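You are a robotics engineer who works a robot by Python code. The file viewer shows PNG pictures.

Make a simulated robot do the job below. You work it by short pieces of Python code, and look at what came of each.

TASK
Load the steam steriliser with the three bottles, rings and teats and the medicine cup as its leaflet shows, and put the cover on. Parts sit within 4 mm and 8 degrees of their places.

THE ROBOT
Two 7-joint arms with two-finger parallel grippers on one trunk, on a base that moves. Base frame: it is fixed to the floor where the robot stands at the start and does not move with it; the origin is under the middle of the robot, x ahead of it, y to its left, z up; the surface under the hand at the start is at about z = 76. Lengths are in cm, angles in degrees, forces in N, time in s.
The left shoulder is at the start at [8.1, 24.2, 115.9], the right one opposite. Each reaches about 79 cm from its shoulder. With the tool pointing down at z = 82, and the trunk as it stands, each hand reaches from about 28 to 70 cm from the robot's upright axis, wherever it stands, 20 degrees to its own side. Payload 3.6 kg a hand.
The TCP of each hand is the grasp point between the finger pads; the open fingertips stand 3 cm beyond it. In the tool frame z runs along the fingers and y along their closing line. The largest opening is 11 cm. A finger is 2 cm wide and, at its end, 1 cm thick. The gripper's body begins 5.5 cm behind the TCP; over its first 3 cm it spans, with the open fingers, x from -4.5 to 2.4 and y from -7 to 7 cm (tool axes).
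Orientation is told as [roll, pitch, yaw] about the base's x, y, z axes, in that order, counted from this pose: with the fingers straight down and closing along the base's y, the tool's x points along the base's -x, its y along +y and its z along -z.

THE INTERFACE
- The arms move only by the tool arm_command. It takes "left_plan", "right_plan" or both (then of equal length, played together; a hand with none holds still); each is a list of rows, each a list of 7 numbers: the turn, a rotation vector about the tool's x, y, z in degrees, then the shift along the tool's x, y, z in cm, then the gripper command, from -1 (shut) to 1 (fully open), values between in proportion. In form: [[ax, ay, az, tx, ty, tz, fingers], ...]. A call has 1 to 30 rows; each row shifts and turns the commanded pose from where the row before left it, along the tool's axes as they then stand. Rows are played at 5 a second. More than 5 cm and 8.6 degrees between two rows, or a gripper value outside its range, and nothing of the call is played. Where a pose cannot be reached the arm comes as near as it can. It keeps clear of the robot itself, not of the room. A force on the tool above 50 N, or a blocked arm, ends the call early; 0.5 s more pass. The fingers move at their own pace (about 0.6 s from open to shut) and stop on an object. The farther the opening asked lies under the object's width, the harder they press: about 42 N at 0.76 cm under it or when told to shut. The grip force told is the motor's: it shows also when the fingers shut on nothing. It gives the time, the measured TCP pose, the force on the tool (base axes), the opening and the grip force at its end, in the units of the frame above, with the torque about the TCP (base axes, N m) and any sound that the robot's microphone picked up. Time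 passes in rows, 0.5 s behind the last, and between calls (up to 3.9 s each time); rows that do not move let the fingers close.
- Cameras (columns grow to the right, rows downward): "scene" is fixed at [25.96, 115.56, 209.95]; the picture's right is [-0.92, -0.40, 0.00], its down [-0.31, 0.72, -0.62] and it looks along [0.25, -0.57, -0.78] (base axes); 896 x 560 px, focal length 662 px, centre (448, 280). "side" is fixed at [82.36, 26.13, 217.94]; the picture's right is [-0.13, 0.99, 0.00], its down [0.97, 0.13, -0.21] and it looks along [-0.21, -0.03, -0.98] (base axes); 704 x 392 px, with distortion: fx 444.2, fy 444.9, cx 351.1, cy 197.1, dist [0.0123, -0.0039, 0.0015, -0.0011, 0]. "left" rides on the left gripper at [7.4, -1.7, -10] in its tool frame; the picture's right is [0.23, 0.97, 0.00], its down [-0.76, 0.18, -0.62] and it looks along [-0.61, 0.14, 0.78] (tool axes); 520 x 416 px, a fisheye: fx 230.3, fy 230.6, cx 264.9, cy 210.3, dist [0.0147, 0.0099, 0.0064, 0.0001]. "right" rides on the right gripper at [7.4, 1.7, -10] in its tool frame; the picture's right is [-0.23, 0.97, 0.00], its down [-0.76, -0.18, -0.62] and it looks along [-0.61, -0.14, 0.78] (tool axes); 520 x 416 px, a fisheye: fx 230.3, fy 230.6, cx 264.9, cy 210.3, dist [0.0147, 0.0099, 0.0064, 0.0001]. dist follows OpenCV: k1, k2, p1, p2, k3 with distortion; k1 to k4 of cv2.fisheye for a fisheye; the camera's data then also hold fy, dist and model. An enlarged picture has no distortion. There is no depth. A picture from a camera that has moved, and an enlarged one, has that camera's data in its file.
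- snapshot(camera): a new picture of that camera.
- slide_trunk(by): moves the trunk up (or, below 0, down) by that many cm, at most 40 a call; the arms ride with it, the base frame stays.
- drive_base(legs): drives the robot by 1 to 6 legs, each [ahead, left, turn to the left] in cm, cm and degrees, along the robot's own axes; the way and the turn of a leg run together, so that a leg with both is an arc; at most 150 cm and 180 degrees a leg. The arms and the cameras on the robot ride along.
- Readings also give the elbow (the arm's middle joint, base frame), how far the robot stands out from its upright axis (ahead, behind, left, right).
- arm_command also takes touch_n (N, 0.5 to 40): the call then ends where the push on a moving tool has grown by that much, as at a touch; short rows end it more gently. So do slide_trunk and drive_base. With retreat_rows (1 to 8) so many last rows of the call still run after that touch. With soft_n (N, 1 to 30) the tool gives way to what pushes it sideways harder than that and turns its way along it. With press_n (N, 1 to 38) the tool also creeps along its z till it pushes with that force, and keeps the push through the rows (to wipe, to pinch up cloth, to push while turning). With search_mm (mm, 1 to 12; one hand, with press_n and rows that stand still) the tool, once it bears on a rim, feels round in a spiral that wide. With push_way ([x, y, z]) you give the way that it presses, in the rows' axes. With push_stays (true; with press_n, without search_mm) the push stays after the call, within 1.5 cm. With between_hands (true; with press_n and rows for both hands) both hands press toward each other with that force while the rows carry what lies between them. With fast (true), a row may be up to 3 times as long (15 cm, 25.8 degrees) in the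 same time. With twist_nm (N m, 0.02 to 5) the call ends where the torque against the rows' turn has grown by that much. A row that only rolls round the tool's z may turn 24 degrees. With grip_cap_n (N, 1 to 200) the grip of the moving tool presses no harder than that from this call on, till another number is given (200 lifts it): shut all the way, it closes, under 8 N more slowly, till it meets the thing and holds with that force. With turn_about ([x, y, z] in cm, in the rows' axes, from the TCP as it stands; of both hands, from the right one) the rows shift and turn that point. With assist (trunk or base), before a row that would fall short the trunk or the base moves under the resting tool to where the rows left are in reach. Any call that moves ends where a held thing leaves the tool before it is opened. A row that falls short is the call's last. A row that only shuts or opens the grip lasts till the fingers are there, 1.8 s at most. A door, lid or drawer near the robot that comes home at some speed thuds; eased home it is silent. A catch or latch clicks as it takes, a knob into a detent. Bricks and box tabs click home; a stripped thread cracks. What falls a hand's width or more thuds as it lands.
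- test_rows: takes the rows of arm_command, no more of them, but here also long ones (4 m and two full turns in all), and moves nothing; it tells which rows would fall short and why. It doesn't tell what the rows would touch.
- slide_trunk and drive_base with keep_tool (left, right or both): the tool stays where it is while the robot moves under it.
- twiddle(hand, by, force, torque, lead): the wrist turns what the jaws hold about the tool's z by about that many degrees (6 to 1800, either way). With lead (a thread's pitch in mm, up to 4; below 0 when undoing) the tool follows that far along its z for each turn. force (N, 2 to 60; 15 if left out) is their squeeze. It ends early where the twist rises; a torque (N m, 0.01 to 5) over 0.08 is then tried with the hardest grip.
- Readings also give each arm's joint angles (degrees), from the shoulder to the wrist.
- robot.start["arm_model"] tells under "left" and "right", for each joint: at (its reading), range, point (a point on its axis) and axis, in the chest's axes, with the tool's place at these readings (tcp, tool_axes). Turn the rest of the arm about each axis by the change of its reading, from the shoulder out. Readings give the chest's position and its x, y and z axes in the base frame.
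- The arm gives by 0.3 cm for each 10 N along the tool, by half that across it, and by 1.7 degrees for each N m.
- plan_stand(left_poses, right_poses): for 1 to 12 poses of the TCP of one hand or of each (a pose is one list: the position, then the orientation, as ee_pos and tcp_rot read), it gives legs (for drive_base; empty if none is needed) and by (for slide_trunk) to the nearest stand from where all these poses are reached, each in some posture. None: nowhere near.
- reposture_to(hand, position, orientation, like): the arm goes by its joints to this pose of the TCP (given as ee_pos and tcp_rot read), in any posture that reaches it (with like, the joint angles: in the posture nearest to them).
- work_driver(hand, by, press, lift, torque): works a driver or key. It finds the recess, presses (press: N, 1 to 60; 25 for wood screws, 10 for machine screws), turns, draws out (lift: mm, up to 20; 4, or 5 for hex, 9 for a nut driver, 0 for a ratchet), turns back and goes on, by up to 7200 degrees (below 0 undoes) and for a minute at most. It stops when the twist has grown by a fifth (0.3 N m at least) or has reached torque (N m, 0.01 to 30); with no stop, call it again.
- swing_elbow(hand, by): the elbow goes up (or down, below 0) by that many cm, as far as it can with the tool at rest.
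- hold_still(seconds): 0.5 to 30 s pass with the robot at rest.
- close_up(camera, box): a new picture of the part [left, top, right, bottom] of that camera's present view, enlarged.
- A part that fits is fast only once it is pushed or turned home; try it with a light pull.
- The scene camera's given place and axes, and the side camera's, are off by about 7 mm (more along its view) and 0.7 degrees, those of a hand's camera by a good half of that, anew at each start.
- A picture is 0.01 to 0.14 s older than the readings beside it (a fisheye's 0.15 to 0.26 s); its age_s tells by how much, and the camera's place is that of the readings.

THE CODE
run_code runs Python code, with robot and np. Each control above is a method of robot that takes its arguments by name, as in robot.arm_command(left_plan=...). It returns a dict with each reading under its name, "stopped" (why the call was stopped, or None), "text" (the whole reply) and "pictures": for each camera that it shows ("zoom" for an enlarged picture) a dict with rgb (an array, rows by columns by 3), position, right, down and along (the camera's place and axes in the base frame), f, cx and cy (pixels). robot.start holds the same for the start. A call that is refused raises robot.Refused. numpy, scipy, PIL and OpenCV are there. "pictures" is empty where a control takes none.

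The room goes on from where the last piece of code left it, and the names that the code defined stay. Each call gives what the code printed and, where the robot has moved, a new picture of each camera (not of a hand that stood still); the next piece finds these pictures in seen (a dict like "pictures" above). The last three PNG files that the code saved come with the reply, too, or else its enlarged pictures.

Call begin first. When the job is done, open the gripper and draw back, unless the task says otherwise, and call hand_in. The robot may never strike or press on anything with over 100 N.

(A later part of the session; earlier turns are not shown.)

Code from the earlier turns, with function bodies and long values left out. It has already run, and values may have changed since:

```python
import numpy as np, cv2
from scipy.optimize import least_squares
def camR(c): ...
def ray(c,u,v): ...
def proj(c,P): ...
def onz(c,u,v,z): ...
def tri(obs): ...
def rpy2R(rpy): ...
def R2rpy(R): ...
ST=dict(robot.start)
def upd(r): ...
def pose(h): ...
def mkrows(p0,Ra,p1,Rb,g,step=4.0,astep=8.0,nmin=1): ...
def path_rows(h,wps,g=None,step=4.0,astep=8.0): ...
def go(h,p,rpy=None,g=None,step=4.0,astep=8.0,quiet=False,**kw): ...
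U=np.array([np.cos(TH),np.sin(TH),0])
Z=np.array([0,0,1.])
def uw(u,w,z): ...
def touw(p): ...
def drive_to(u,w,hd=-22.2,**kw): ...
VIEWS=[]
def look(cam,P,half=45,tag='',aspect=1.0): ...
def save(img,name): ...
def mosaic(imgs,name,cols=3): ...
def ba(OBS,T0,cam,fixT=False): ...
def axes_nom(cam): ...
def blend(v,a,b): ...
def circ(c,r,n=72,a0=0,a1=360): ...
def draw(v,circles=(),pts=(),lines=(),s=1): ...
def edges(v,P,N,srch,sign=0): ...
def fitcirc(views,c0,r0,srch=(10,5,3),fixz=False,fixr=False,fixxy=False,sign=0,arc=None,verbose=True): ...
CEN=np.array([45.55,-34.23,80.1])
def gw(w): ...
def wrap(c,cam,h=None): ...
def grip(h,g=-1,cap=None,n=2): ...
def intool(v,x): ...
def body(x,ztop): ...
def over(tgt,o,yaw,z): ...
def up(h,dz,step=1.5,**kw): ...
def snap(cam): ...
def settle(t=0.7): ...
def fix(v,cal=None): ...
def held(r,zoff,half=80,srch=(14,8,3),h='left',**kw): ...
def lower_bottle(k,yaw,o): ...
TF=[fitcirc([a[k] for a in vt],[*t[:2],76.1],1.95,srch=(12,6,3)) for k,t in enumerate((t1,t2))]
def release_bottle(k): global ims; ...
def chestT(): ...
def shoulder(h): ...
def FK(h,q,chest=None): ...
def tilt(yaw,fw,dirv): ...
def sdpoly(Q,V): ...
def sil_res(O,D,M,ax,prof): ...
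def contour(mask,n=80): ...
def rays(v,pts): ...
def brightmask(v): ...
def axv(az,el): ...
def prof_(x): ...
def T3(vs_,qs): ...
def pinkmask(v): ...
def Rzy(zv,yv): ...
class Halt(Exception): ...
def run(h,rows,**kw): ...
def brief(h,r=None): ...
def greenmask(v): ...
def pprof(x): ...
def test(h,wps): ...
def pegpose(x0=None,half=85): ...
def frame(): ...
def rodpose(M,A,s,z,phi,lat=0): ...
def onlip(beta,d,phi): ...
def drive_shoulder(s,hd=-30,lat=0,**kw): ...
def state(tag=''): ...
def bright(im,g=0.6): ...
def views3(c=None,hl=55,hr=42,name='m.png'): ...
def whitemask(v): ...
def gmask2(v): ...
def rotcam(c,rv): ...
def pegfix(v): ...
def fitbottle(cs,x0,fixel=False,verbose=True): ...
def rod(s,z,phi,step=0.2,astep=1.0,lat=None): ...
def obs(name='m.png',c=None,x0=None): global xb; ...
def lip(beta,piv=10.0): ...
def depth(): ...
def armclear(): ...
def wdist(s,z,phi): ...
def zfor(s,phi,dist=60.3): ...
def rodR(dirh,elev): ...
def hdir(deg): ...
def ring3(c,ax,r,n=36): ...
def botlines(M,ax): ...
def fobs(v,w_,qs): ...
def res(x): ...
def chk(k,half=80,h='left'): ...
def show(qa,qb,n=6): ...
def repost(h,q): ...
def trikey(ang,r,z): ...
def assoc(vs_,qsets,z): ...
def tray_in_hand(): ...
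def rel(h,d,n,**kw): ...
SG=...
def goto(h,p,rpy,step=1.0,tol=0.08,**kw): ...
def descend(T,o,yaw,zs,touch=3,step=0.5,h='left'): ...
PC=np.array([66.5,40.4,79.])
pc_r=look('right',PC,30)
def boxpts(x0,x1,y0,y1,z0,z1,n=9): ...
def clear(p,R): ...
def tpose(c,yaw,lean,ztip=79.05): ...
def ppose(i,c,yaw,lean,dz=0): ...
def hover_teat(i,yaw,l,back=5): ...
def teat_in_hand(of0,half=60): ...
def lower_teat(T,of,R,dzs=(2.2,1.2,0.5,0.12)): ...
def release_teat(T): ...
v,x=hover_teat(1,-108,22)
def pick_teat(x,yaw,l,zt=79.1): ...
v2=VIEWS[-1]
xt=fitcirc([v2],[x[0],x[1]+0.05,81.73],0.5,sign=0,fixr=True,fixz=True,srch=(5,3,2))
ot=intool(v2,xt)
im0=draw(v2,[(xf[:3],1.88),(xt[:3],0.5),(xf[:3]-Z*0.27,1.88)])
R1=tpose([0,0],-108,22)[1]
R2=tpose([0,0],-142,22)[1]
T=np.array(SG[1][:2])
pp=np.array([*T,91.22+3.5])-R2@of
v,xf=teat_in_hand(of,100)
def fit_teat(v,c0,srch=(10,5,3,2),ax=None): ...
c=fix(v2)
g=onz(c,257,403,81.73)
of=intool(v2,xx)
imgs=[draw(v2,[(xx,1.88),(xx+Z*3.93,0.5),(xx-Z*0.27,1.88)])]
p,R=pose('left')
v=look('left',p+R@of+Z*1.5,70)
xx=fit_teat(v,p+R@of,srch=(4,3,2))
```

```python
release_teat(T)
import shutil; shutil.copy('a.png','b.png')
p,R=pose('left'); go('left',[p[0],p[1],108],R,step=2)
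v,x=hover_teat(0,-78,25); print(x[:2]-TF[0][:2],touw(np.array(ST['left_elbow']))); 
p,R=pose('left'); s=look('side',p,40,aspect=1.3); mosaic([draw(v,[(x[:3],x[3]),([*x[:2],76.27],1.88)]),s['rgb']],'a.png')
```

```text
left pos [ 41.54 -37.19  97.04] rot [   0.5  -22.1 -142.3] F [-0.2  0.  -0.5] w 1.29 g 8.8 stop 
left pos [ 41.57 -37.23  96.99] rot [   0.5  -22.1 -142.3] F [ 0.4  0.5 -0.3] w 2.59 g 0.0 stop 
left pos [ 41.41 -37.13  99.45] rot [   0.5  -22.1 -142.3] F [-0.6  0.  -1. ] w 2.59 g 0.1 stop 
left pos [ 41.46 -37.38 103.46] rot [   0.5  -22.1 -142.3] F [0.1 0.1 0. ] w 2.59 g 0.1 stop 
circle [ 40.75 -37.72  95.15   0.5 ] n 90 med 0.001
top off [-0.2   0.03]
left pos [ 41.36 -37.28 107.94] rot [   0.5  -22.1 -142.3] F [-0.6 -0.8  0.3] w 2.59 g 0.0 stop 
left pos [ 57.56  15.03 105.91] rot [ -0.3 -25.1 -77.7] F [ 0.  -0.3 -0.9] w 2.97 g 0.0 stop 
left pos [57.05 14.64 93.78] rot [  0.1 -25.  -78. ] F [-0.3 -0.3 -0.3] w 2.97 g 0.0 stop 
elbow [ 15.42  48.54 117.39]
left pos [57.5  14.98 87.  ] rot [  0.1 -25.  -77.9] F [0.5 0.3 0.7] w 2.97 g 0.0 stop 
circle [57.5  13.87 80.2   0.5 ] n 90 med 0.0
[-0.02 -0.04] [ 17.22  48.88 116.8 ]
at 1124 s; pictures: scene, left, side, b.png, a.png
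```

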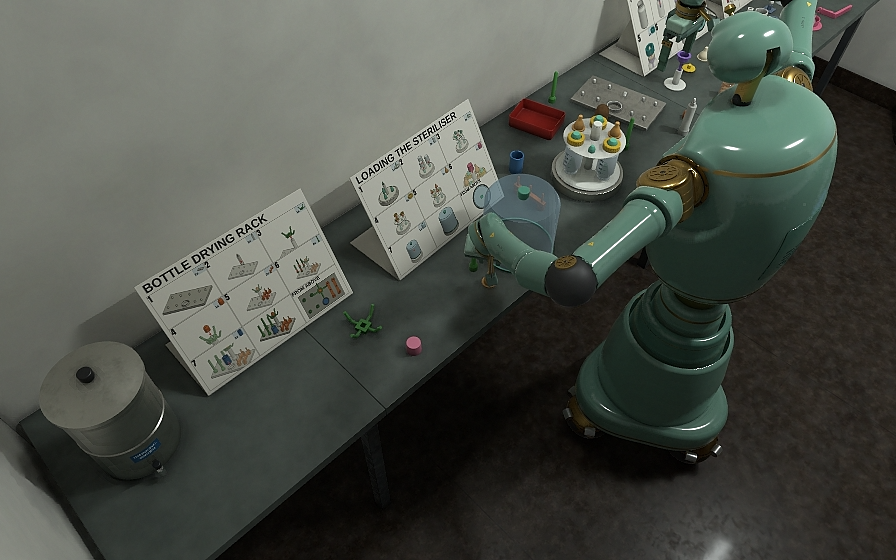

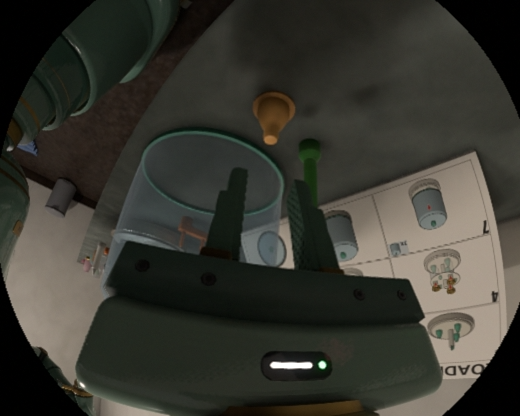

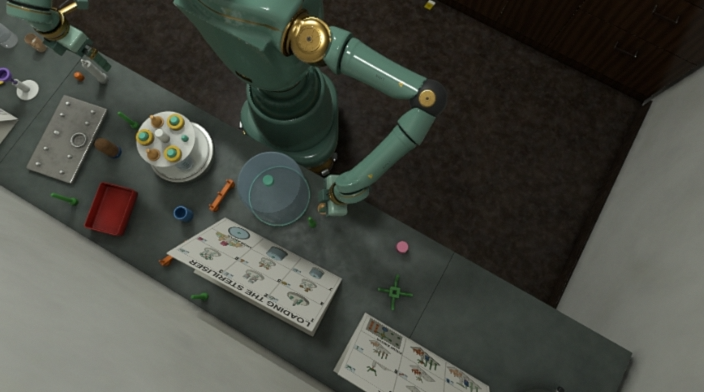

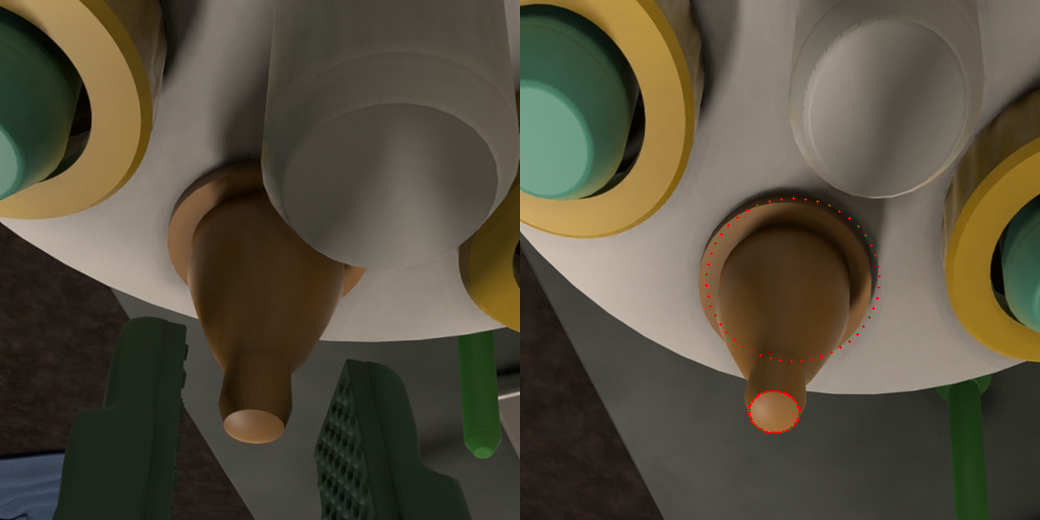

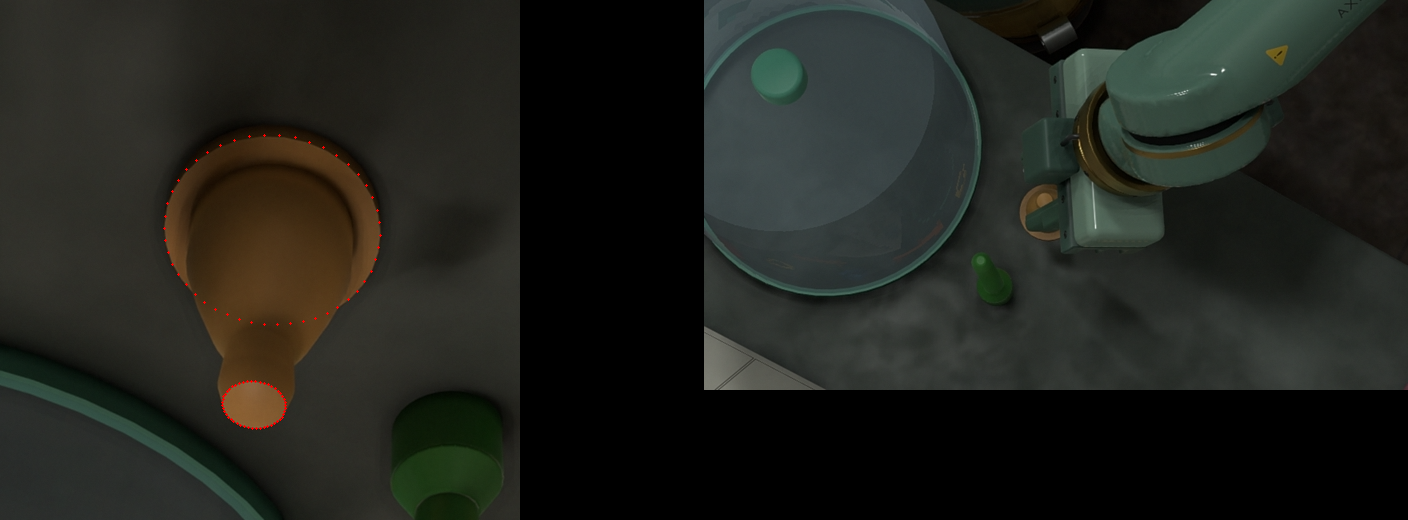

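```python
ot,of=pick_teat(x,-78,25)
v2=VIEWS[-1]; p,R=v2['tp'],v2['tR']
g=p+R@np.array([-0.15,0,1.9]); xx=fit_teat(v2,g-Z*3.93,srch=(12,8,5,3,2)); of=intool(v2,xx); print(of)
save(draw(v2,[(xx,1.88),(xx+Z*3.93,0.5),(xx-Z*0.27,1.88)]),'b.png')
```

```text
left pos [57.12 14.71 81.98] rot [  0.  -25.  -78.4] F [-0.6 -0.4  0.6] w 2.97 g 0.0 stop 
left pos [57.11 14.69 82.  ] rot [ -0.1 -24.9 -78.5] F [-0.7  0.1  1.2] w 1.31 g 6.6 stop 
left pos [57.2  14.65 83.39] rot [  0.  -24.9 -78.5] F [-0.6  0.5  0.1] w 1.31 g 6.6 stop 
circle [57.34 13.92 81.7   0.5 ] n 85 med 0.012
circle [57.34 13.82 77.5   1.88] n 41 med 0.008
top in tool [ 0.03 -0.02  1.82] flange [ 1.7  -0.03  5.67] lean [-0.   0.1]
teat [57.38 13.71 77.64] n 118 med 0.009
[ 1.54 -0.02  5.59]
at 1132 s; pictures: scene, left, side, a.png, b.png
```

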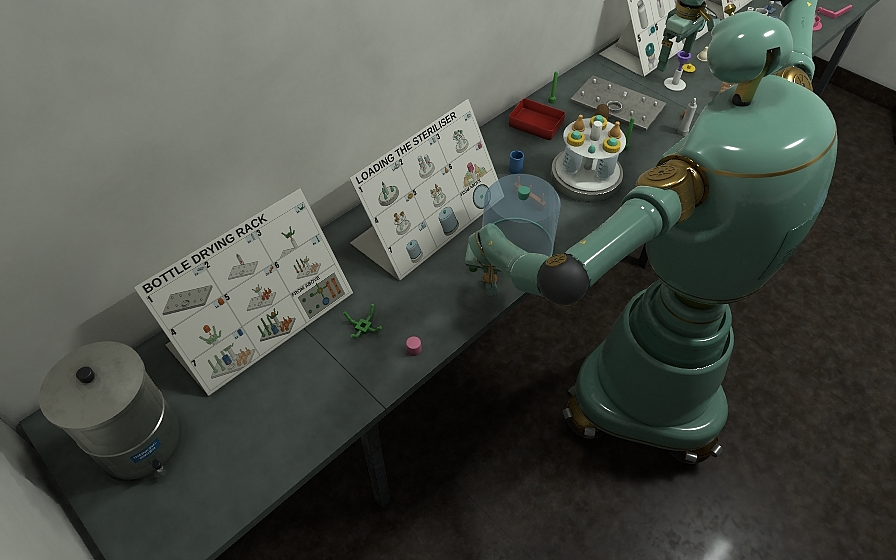

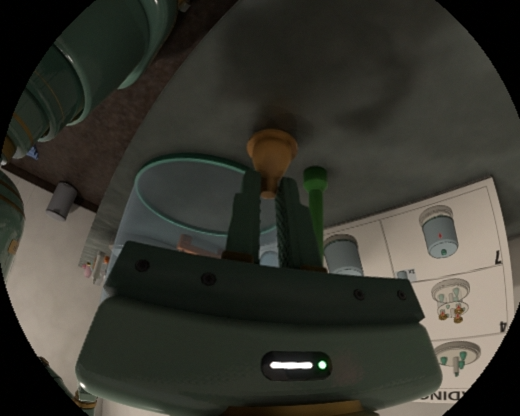

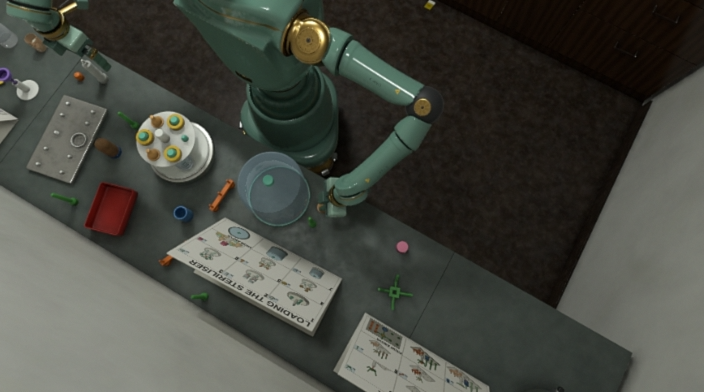

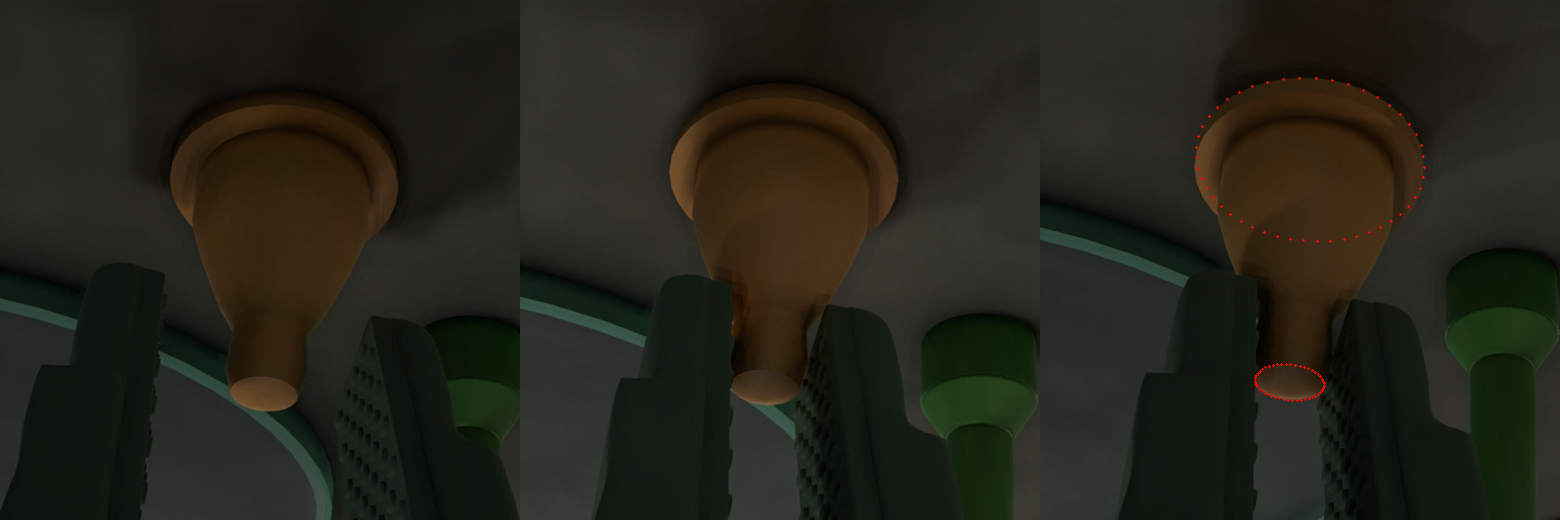

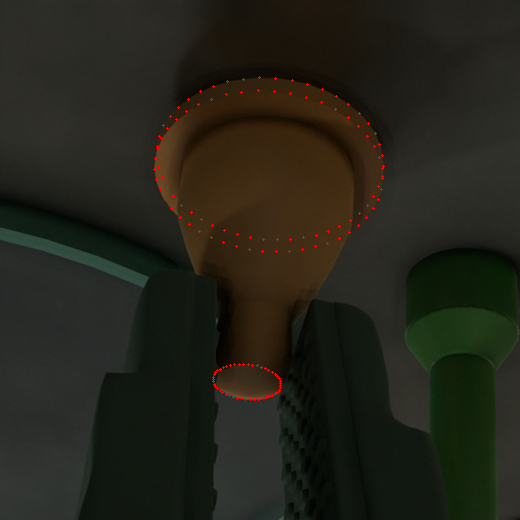

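```python
up('left',4,step=0.8); assert ST['left_width']>1.1
p,R=pose('left'); R1=tpose([0,0],-78,25)[1]; R2=tpose([0,0],-82,25)[1]
T=np.array(SG[0][:2]); pp=np.array([*T,91.22+3.5])-R2@of
run('left',path_rows('left',[(np.array([p[0],p[1],106]),R1),(pp+Z*5.5,R2)],step=2.0,astep=4)); brief('left',ST)
goto('left',pp,R2,step=1); settle(0.5)
p,R=pose('left'); v=look('left',p+R@of+Z*0.5,90); v['rel']=True; xx=fit_teat(v,p+R@of,srch=(4,3,2)); print(intool(v,xx),xx[:2]-T)
save(draw(v,[(xx,1.88),(xx+Z*3.93,0.5),([*T,92.9],0.41),([*T,90.95],0.95),([*CEN[:2],90.95],8.6)]),'a.png')
```

```text
left pos [57.16 14.9  87.48] rot [  0.  -24.9 -78.5] F [-0.2  0.5  0.4] w 1.31 g 6.6 stop 
left pos [ 44.79 -27.68 105.71] rot [  0.1 -25.  -81.8] F [-0.5  0.1 -0.1] w 1.31 g 6.5 stop 
left pos [ 44.63 -27.41 100.49] rot [  0.1 -25.2 -82.2] F [ 1.   0.7 -0.5] w 1.31 g 6.8 stop 
teat [ 44.76 -28.42  94.75] n 120 med 0.001
[ 1.53 -0.02  5.64] [-0.04  0.01]
at 1143 s; pictures: scene, left, side, a.png
```

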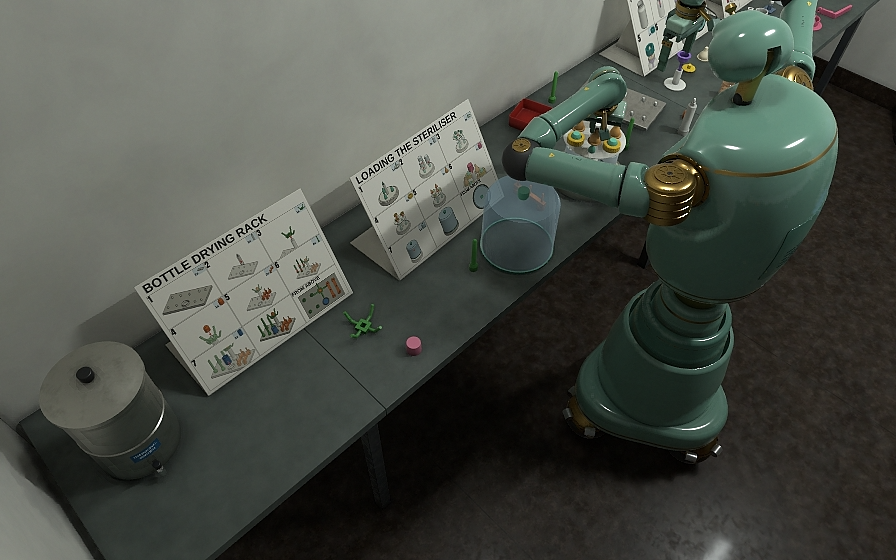

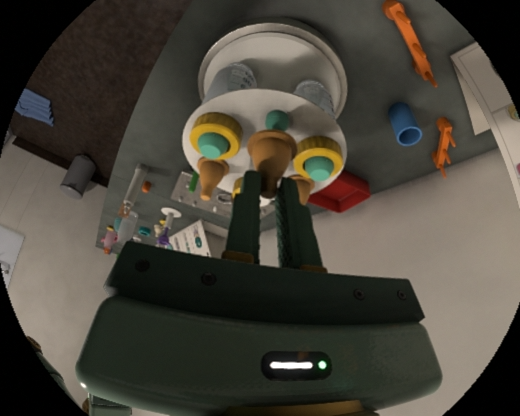

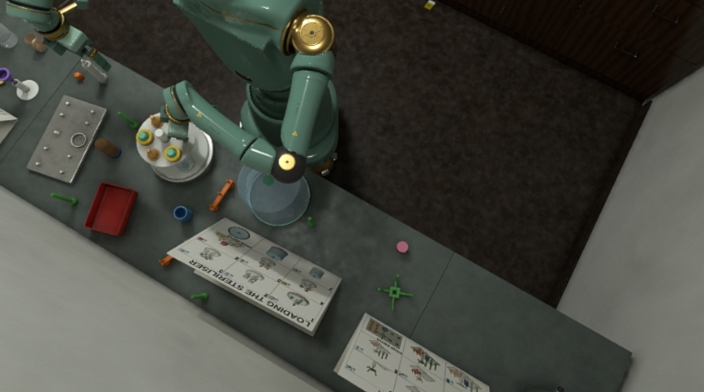

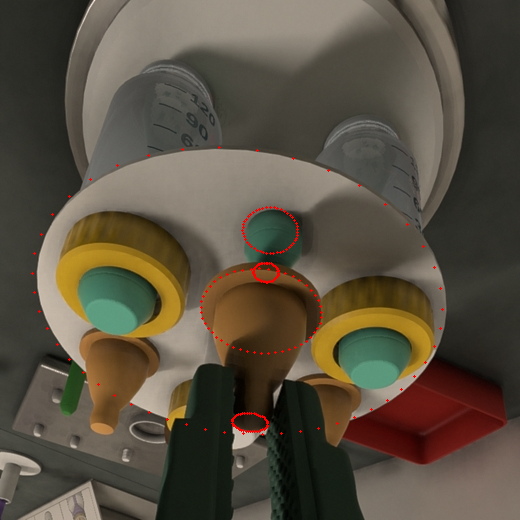

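```python
print(touw(np.array(ST['left_elbow']))); assert ST['left_elbow'][2]>109
of=np.array([1.53,-0.02,5.62])
r=lower_teat(T,of,R2); settle(0.5); print(touw(np.array(ST['left_elbow'])))
p,R=pose('left'); v=look('left',p+R@of+Z*1.5,70); v['rel']=True; xx=fit_teat(v,p+R@of,srch=(4,3,2)); print(intool(v,xx),xx[:2]-T)
save(draw(v,[(xx,1.88),(xx+Z*3.93,0.5),([*CEN[:2],90.95],8.6)]),'b.png')
if not r['stopped'] and np.linalg.norm(intool(v,xx)-of)<0.25: release_teat(T)
```

```text
[ 47.75  26.91 112.84]
left pos [ 44.57 -27.36  99.19] rot [ -0.1 -25.2 -81.9] F [ 0.4 -0.1  0.9] w 1.31 g 6.8 stop 
left pos [ 44.72 -27.51  98.13] rot [ -0.3 -24.6 -82. ] F [ 0.4 -0.3  0.4] w 1.31 g 6.2 stop 
left pos [ 44.55 -27.26  97.45] rot [ -0.1 -25.2 -81.9] F [0.9 0.6 0.9] w 1.31 g 6.8 stop 
left pos [ 44.59 -27.5   97.09] rot [  0.3 -24.9 -82.1] F [ 0.9 -0.3  0.3] w 1.31 g 6.9 stop 
[ 47.56  26.94 110.4 ]
teat [ 44.76 -28.49  91.32] n 111 med 0.011
[ 1.53 -0.01  5.65] [-0.05 -0.06]
left pos [ 44.65 -27.45  96.96] rot [  0.3 -24.9 -82.1] F [ 0.5 -1.   0.8] w 1.31 g 6.8 stop 
left pos [ 44.69 -27.48  96.91] rot [  0.3 -24.9 -82.1] F [0.6 0.5 0.4] w 2.59 g 0.1 stop 
left pos [ 44.62 -27.46  99.49] rot [  0.3 -24.9 -82.1] F [-0.1  0.7  0. ] w 2.59 g 0.1 stop 
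left pos [ 44.53 -27.38 103.32] rot [  0.3 -24.9 -82. ] F [ 0.5 -0.6  0.4] w 2.59 g 0.0 stop 
circle [ 44.71 -28.48  95.15   0.5 ] n 51 med 0.006
top off [-0.09 -0.04]
at 1158 s; pictures: scene, left, side, b.png, a.png
```

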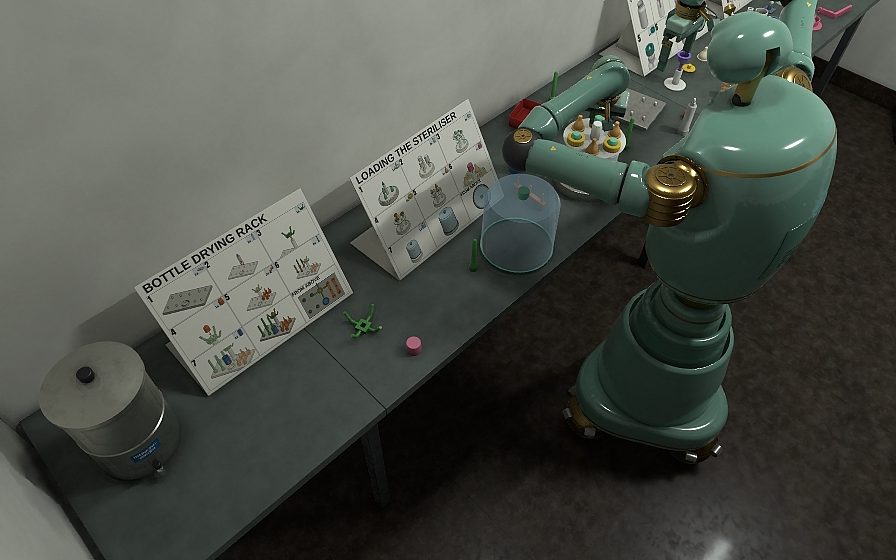

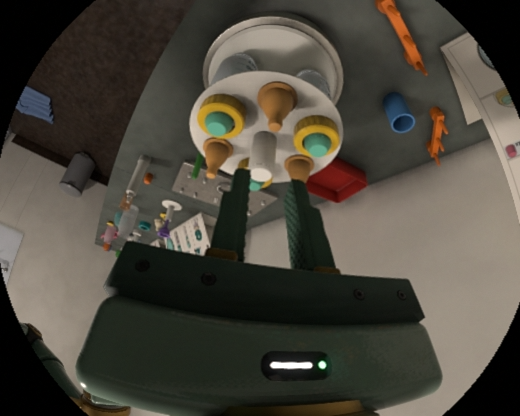

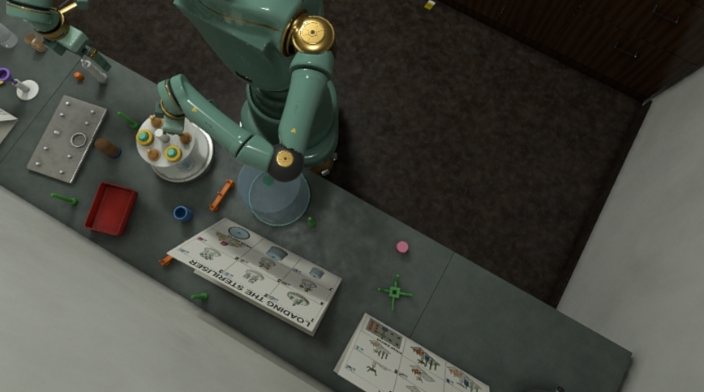

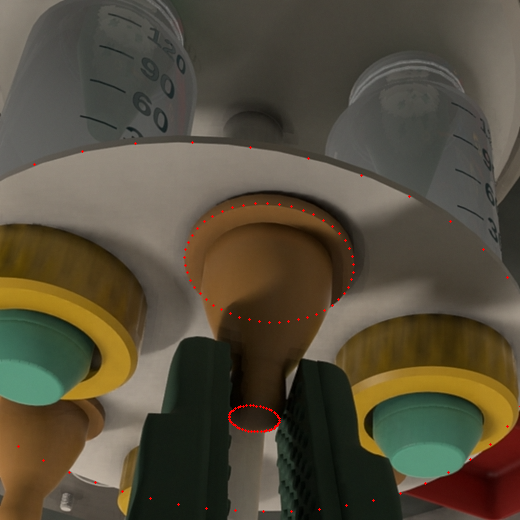

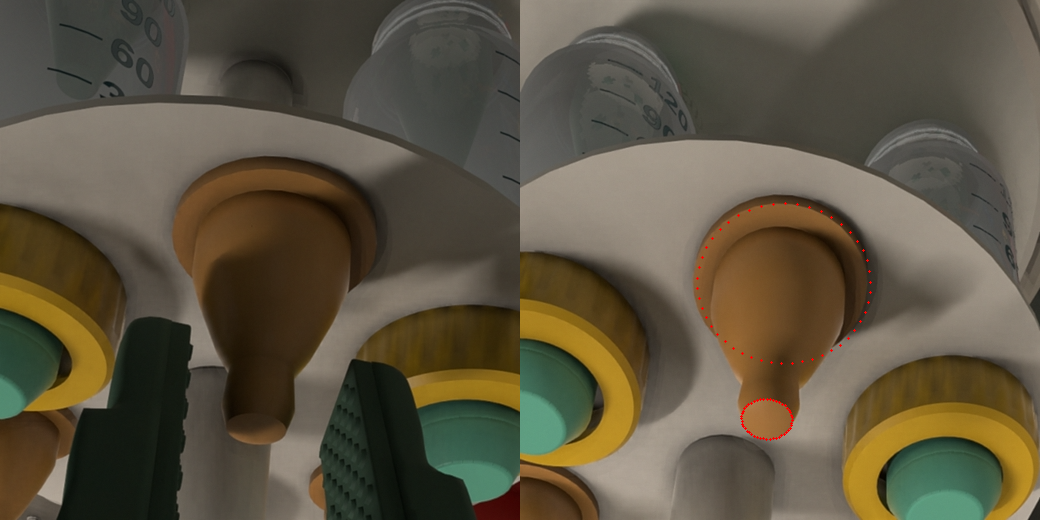

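```python
p,R=pose('left'); go('left',[p[0],p[1],108],R,step=2)
ok=test('left',[(uw(50,30,108),[0,0,-22]),(np.array([66.5,40.4,100]),[0,0,-22]),(np.array([66.5,40.4,80]),[0,0,-22])])
if ok:
    go('left',uw(50,30,108),[0,0,-22],g=gw(5.5)); go('left',[66.5,40.4,100],[0,0,-22]); go('left',[66.5,40.4,92],[0,0,-22],step=2); settle()
    c1=look('left',PC,45); print(touw(np.array(ST['left_elbow'])))
    go('left',np.array([66.5,40.4,86])-U*6,[0,0,-22],step=2); settle(); c2=look('left',PC-Z,45)
    x=fitcirc([c1,c2,pc_r],[66.5,40.4,79],1.7,sign=-1,srch=(25,12,6,3))
    mosaic([draw(c,[(x[:3],x[3]),([*x[:2],76],x[3])]) for c in (c1,c2,pc_r)],'a.png')
```

```text
left pos [ 44.45 -27.34 108.16] rot [  0.3 -24.9 -82.1] F [ 0.1 -0.2  0.6] w 2.59 g 0.1 stop 
every row is in reach
left pos [ 58.17   8.91 108.04] rot [ -0.3  -0.3 -21.9] F [-0.2 -0.5 -0.4] w 5.49 g 0.0 stop 
left pos [66.32 40.25 99.88] rot [ -0.1   0.1 -22. ] F [-0.8 -0.6 -0.7] w 5.49 g 0.0 stop 
left pos [66.5  40.7  91.66] rot [  0.2   0.  -22. ] F [ 0.5 -0.5 -0.2] w 5.49 g 0.0 stop 
[ 21.55  48.38 115.85]
left pos [61.08 42.31 86.24] rot [ -0.1   0.3 -22. ] F [ 0.5 -0.2  0.1] w 5.49 g 0.2 stop 
circle [66.95 40.04 78.38  1.74] n 194 med 0.014
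at 1168 s; pictures: scene, left, side, a.png
```

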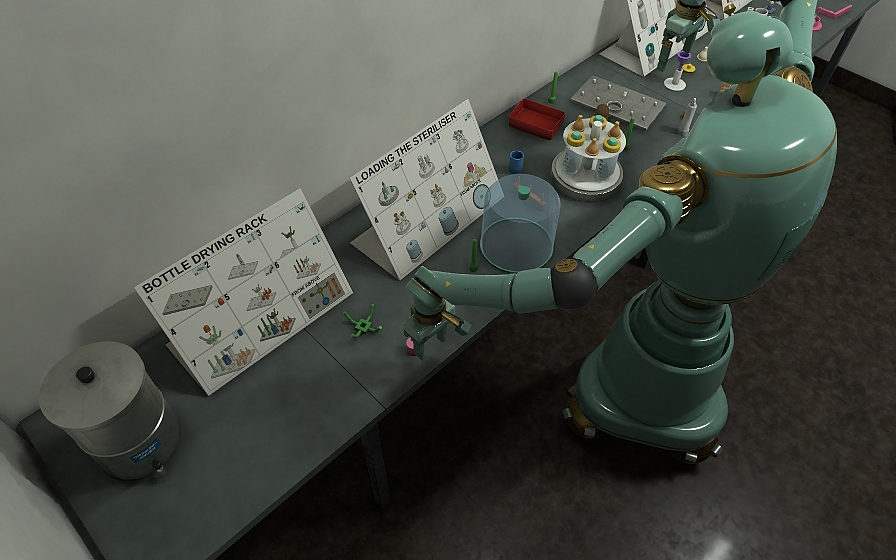

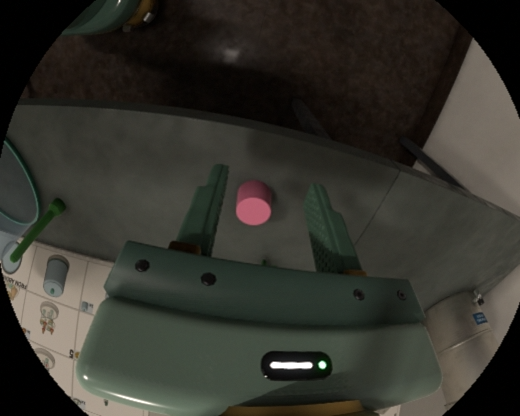

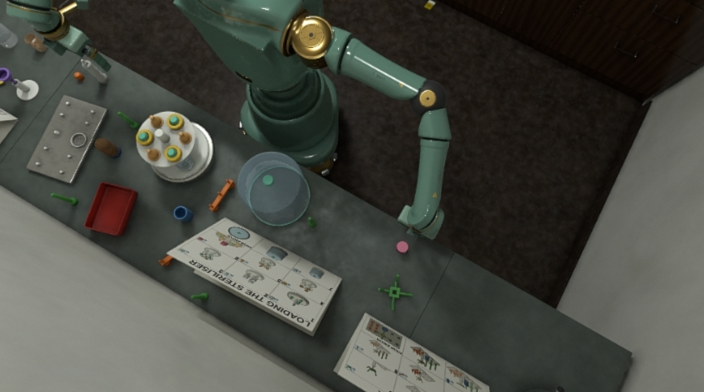

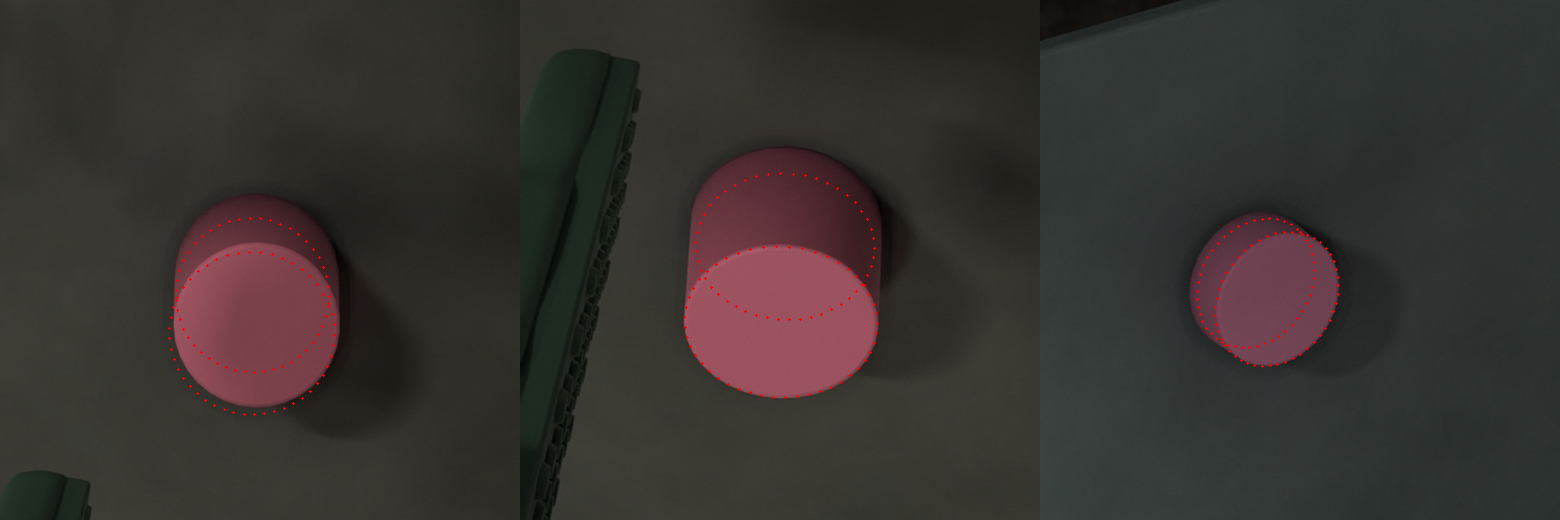

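```python
def fit_cup(v,c0,h0=3.0,rb=1.8,rt=1.65,fixdim=False,srch=(14,8,4,2),z0=76.0):
    c=fix(v); x=np.array([c0[0],c0[1],h0,rb,rt,z0]); free=np.array([1,1,0,0,0,1] if fixdim else [1,1,1,1,1,0],bool)
    for s in srch:
        O=[];D=[];K=[]
        d=c['position']-np.array([x[0],x[1],0]); a=np.degrees(np.arctan2(d[1],d[0]))
        for k,(z,r,arcs) in enumerate([(x[5],x[3],[(-75,75)]),(x[5]+x[2],x[4],[(-50,50),(100,260)])]):
            cc=np.array([x[0],x[1],z]); P=np.vstack([circ(cc,r,40,a+b0,a+b1) for b0,b1 in arcs]); N=P-cc; N/=np.linalg.norm(N,axis=1)[:,None]
            E,g=edges(v,P,N,s,0)
            for e in E: o,dd=ray(c,*e); O.append(o);D.append(dd);K.append(k)
        O=np.array(O);D=np.array(D);K=np.array(K)
        def res(y):
            xx=x.copy(); xx[free]=y
            Q=O+D*((xx[5]+K*xx[2]-O[:,2])/D[:,2])[:,None]; return np.hypot(Q[:,0]-xx[0],Q[:,1]-xx[1])-np.where(K,xx[4],xx[3])
        sol=least_squares(res,x[free],loss='cauchy',f_scale=0.03); x[free]=sol.x
    print('cup',x,'n',len(O),'med',np.median(abs(sol.fun)).round(3)); return x
def dcup(v,x): return draw(v,[([x[0],x[1],x[5]],x[3]),([x[0],x[1],x[5]+x[2]],x[4])])
ims=[]
for c in (c1,c2,pc_r):
    xc=fit_cup(c,[66.5,40.25]); ims.append(dcup(c,xc))
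mosaic(ims,'a.png')
```

```text
cup [66.57 40.2   2.96  1.84  1.7  76.  ] n 115 med 0.001
cup [66.52 40.14  2.92  1.86  1.71 76.  ] n 115 med 0.001
cup [66.76 39.95  3.    1.81  1.7  76.  ] n 120 med 0.0
at 1168 s; pictures: a.png
```

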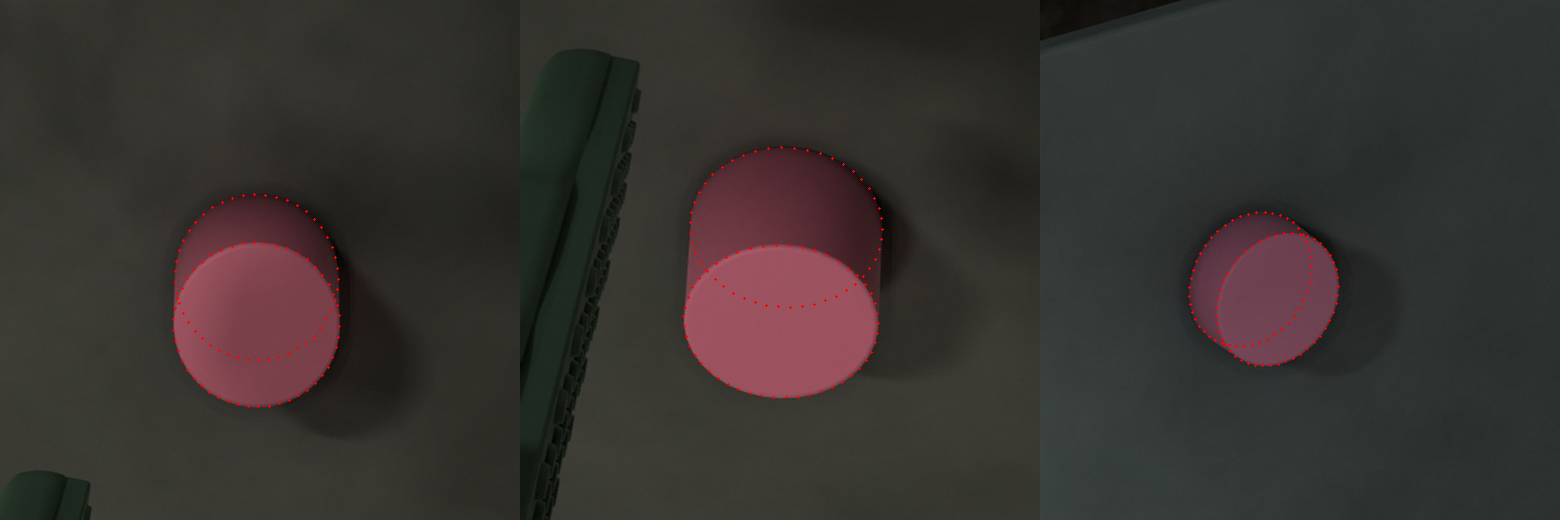

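```python
go('left',[66.55,40.17,84],[0,0,-22],step=1.5); settle()
c3=look('left',np.array([66.55,40.17,77.5]),60); xc=fit_cup(c3,[66.55,40.17],2.95,1.84,1.7)
r=go('left',[xc[0],xc[1],80.0],[0,0,-22],step=0.6,touch_n=2.5); assert not r['stopped']
grip('left',-1,cap=7,n=6); 
up('left',1.5,step=0.4); settle()
p,R=pose('left'); c4=look('left',p-Z*2.5,70); c4['rel']=True
xh=fit_cup(c4,p[:2],2.95,1.84,1.7,fixdim=True,z0=p[2]-4.0); oc=intool(c4,np.array([xh[0],xh[1],xh[5]])); print(oc,ST['left_width'])
mosaic([dcup(c3,xc),dcup(c4,xh)],'a.png')
```

```text
left pos [66.4  40.34 83.92] rot [  0.1   0.  -21.9] F [-0.4  0.7 -0.9] w 5.49 g 0.0 stop 
cup [66.56 40.06  2.98  1.83  1.7  76.  ] n 120 med 0.0
left pos [66.35 40.04 80.01] rot [  0.1   0.  -22. ] F [0.7 0.6 0.1] w 5.49 g 0.0 stop 
left pos [66.38 40.09 79.92] rot [  0.2  -0.5 -22.3] F [-0.7 -0.3 -0.3] w 3.46 g 8.8 stop 
left pos [66.25 40.19 81.6 ] rot [  0.1  -0.6 -22.3] F [-0.2 -0.5 -0.1] w 3.46 g 8.5 stop 
cup [66.36 40.13  2.95  1.84  1.7  77.71] n 111 med 0.01
[-0.09 -0.02  3.86] 3.46
at 1178 s; pictures: scene, left, side, a.png
```

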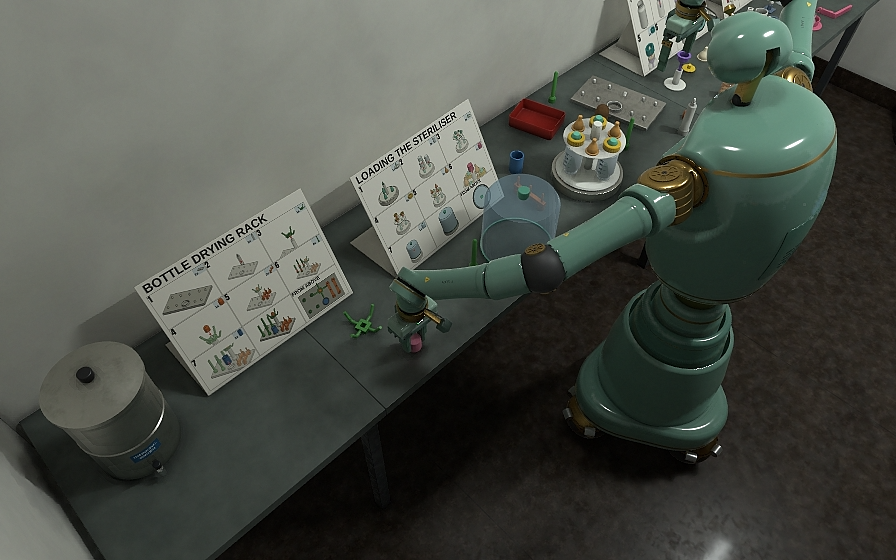

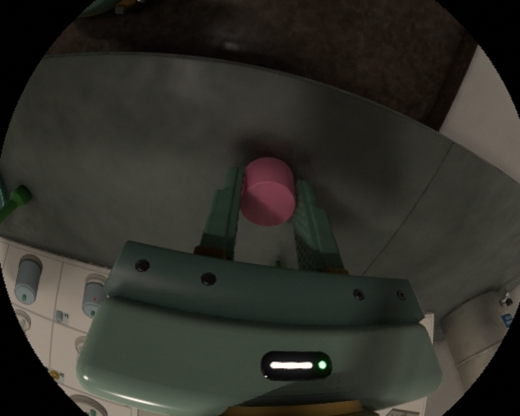

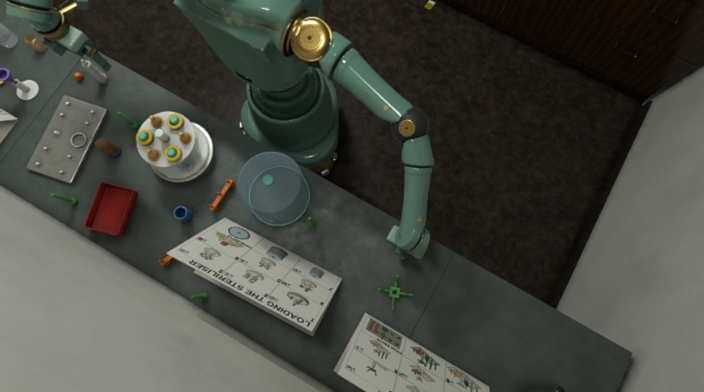

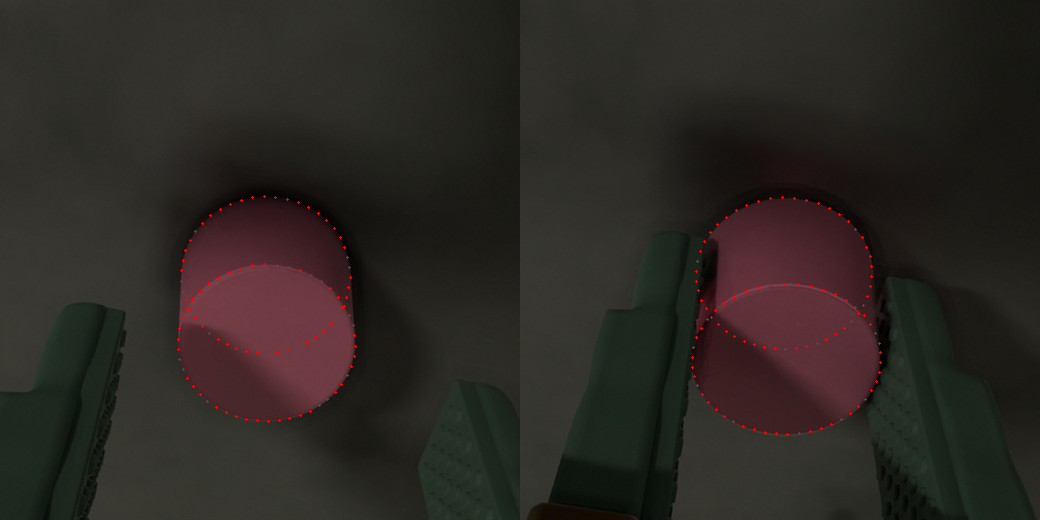

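```python
up('left',4,step=0.8); assert ST['left_width']>3.3
R=rpy2R([0,0,-22]); p,_=pose('left'); T=np.array([45.54,-34.22])
pp=np.array([*T,97.5])-R@oc
run('left',path_rows('left',[(uw(50,60,104),R),(pp+Z*3,R)],step=2.0)); brief('left',ST)
goto('left',pp,R,step=1); settle()
p,R_=pose('left'); c5=look('left',p-Z*4,100); c5['rel']=True
q=p+R_@oc; xh=fit_cup(c5,q[:2],2.95,1.84,1.7,fixdim=True,z0=q[2],srch=(5,3,2)); print(intool(c5,np.array([xh[0],xh[1],xh[5]])),ST['left_width'])
xd=fitcirc([c5],[*T,90.95],8.6,fixz=True,sign=0,srch=(6,4,2))
save(draw(c5,[([xh[0],xh[1],xh[5]],xh[3]),([xh[0],xh[1],xh[5]+xh[2]],xh[4]),([*T,96.03],1.3),([*T,90.95],1.3),(xd[:3],xd[3])]),'a.png')
```

```text
left pos [66.33 40.11 85.62] rot [  0.2  -0.6 -22.3] F [-0.1 -0.7  0.1] w 3.46 g 9.1 stop 
left pos [ 45.65 -34.27 104.61] rot [  0.    0.4 -21.9] F [0.4 0.5 0.3] w 3.46 g 8.9 stop 
left pos [ 45.38 -34.17 101.34] rot [  0.3   0.2 -21.8] F [ 0.2 -0.4  0.4] w 3.46 g 8.6 stop 
cup [ 45.48 -34.26   2.95   1.84   1.7   97.59] n 110 med 0.015
[-0.1  -0.03  3.8 ] 3.46
circle [ 45.52 -34.19  90.95   8.59] n 56 med 0.002
at 1193 s; pictures: scene, left, side, a.png
```

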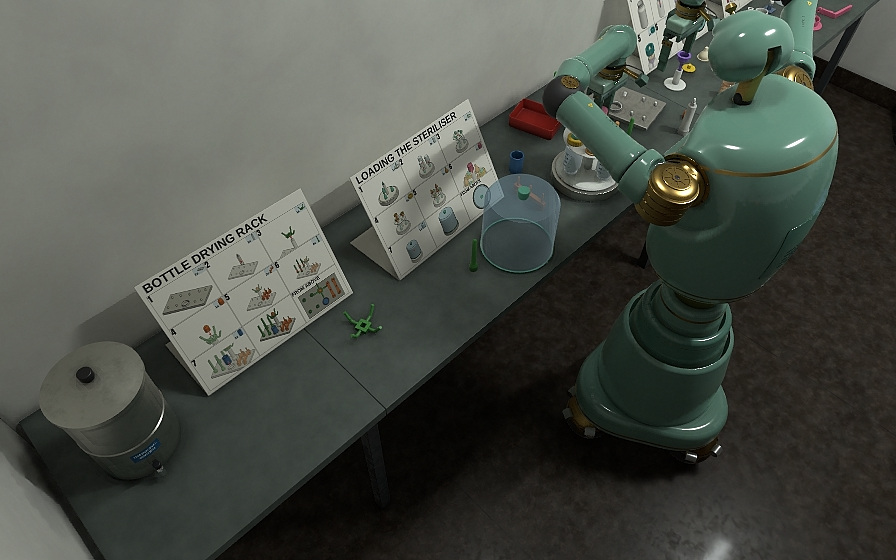

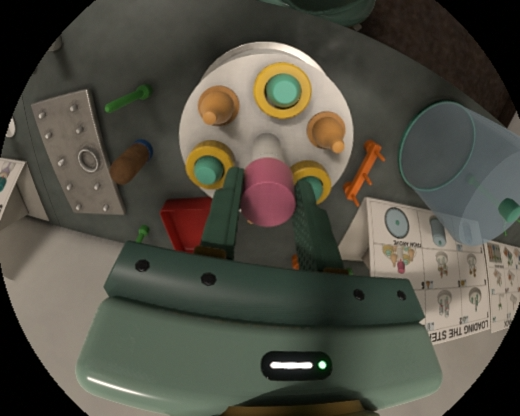

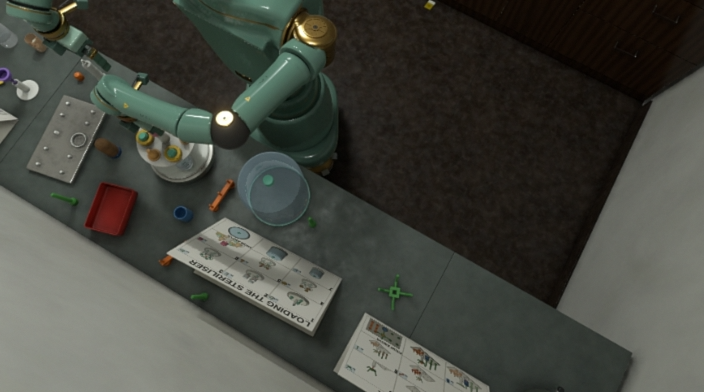

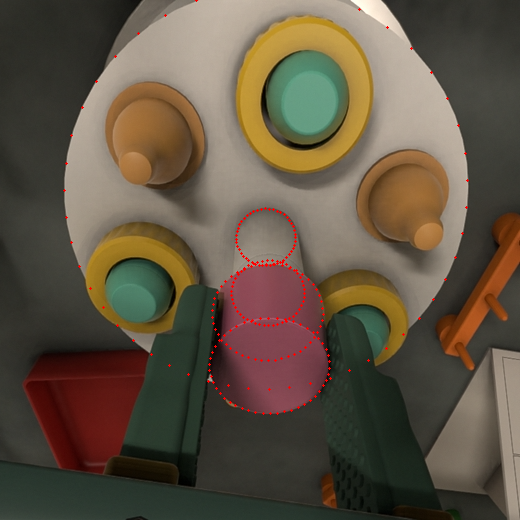

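```python
r=rel('left',[0.04,0.07,-1.0],3)
r=up('left',-2.7,step=0.3,touch_n=2)
if not r['stopped']:
    r=up('left',-1.0,step=0.1,touch_n=2)
settle(); p,R_=pose('left'); c5=look('left',p-Z*4,110); c5['rel']=True
q=p+R_@oc; xh=fit_cup(c5,q[:2],2.95,1.84,1.7,fixdim=True,z0=q[2],srch=(5,3,2)); print(intool(c5,np.array([xh[0],xh[1],xh[5]])),ST['left_width'],ST['left_mean force'])
xd=fitcirc([c5],[*T,90.95],8.6,fixz=True,sign=0,srch=(6,4,2))
save(draw(c5,[([xh[0],xh[1],xh[5]],xh[3]),([xh[0],xh[1],xh[5]+xh[2]],xh[4]),([*T,90.95],1.3),(xd[:3],xd[3])]),'a.png')
```

```text
left pos [ 45.6  -34.1  100.39] rot [  0.3   0.2 -21.9] F [-0.4 -0.1 -0.1] w 3.46 g 8.6 stop 
left pos [ 45.49 -34.12  97.65] rot [  0.3   0.2 -21.9] F [-0.2 -0.2 -0.6] w 3.46 g 8.5 stop 
left pos [ 45.39 -34.    97.19] rot [  0.3   0.1 -22. ] F [0.1 0.4 1.4] w 3.46 g 8.7 stop stopped in row 6 (left hand): the force on the tool changed by as much as was asked; the c
cup [ 45.5  -34.05   2.95   1.84   1.7   93.35] n 106 med 0.019
[-0.13 -0.03  3.84] 3.46 [0.57, -0.81, 1.39]
circle [ 45.62 -34.1   90.95   8.61] n 72 med 0.002
at 1199 s; pictures: scene, left, side, a.png
```

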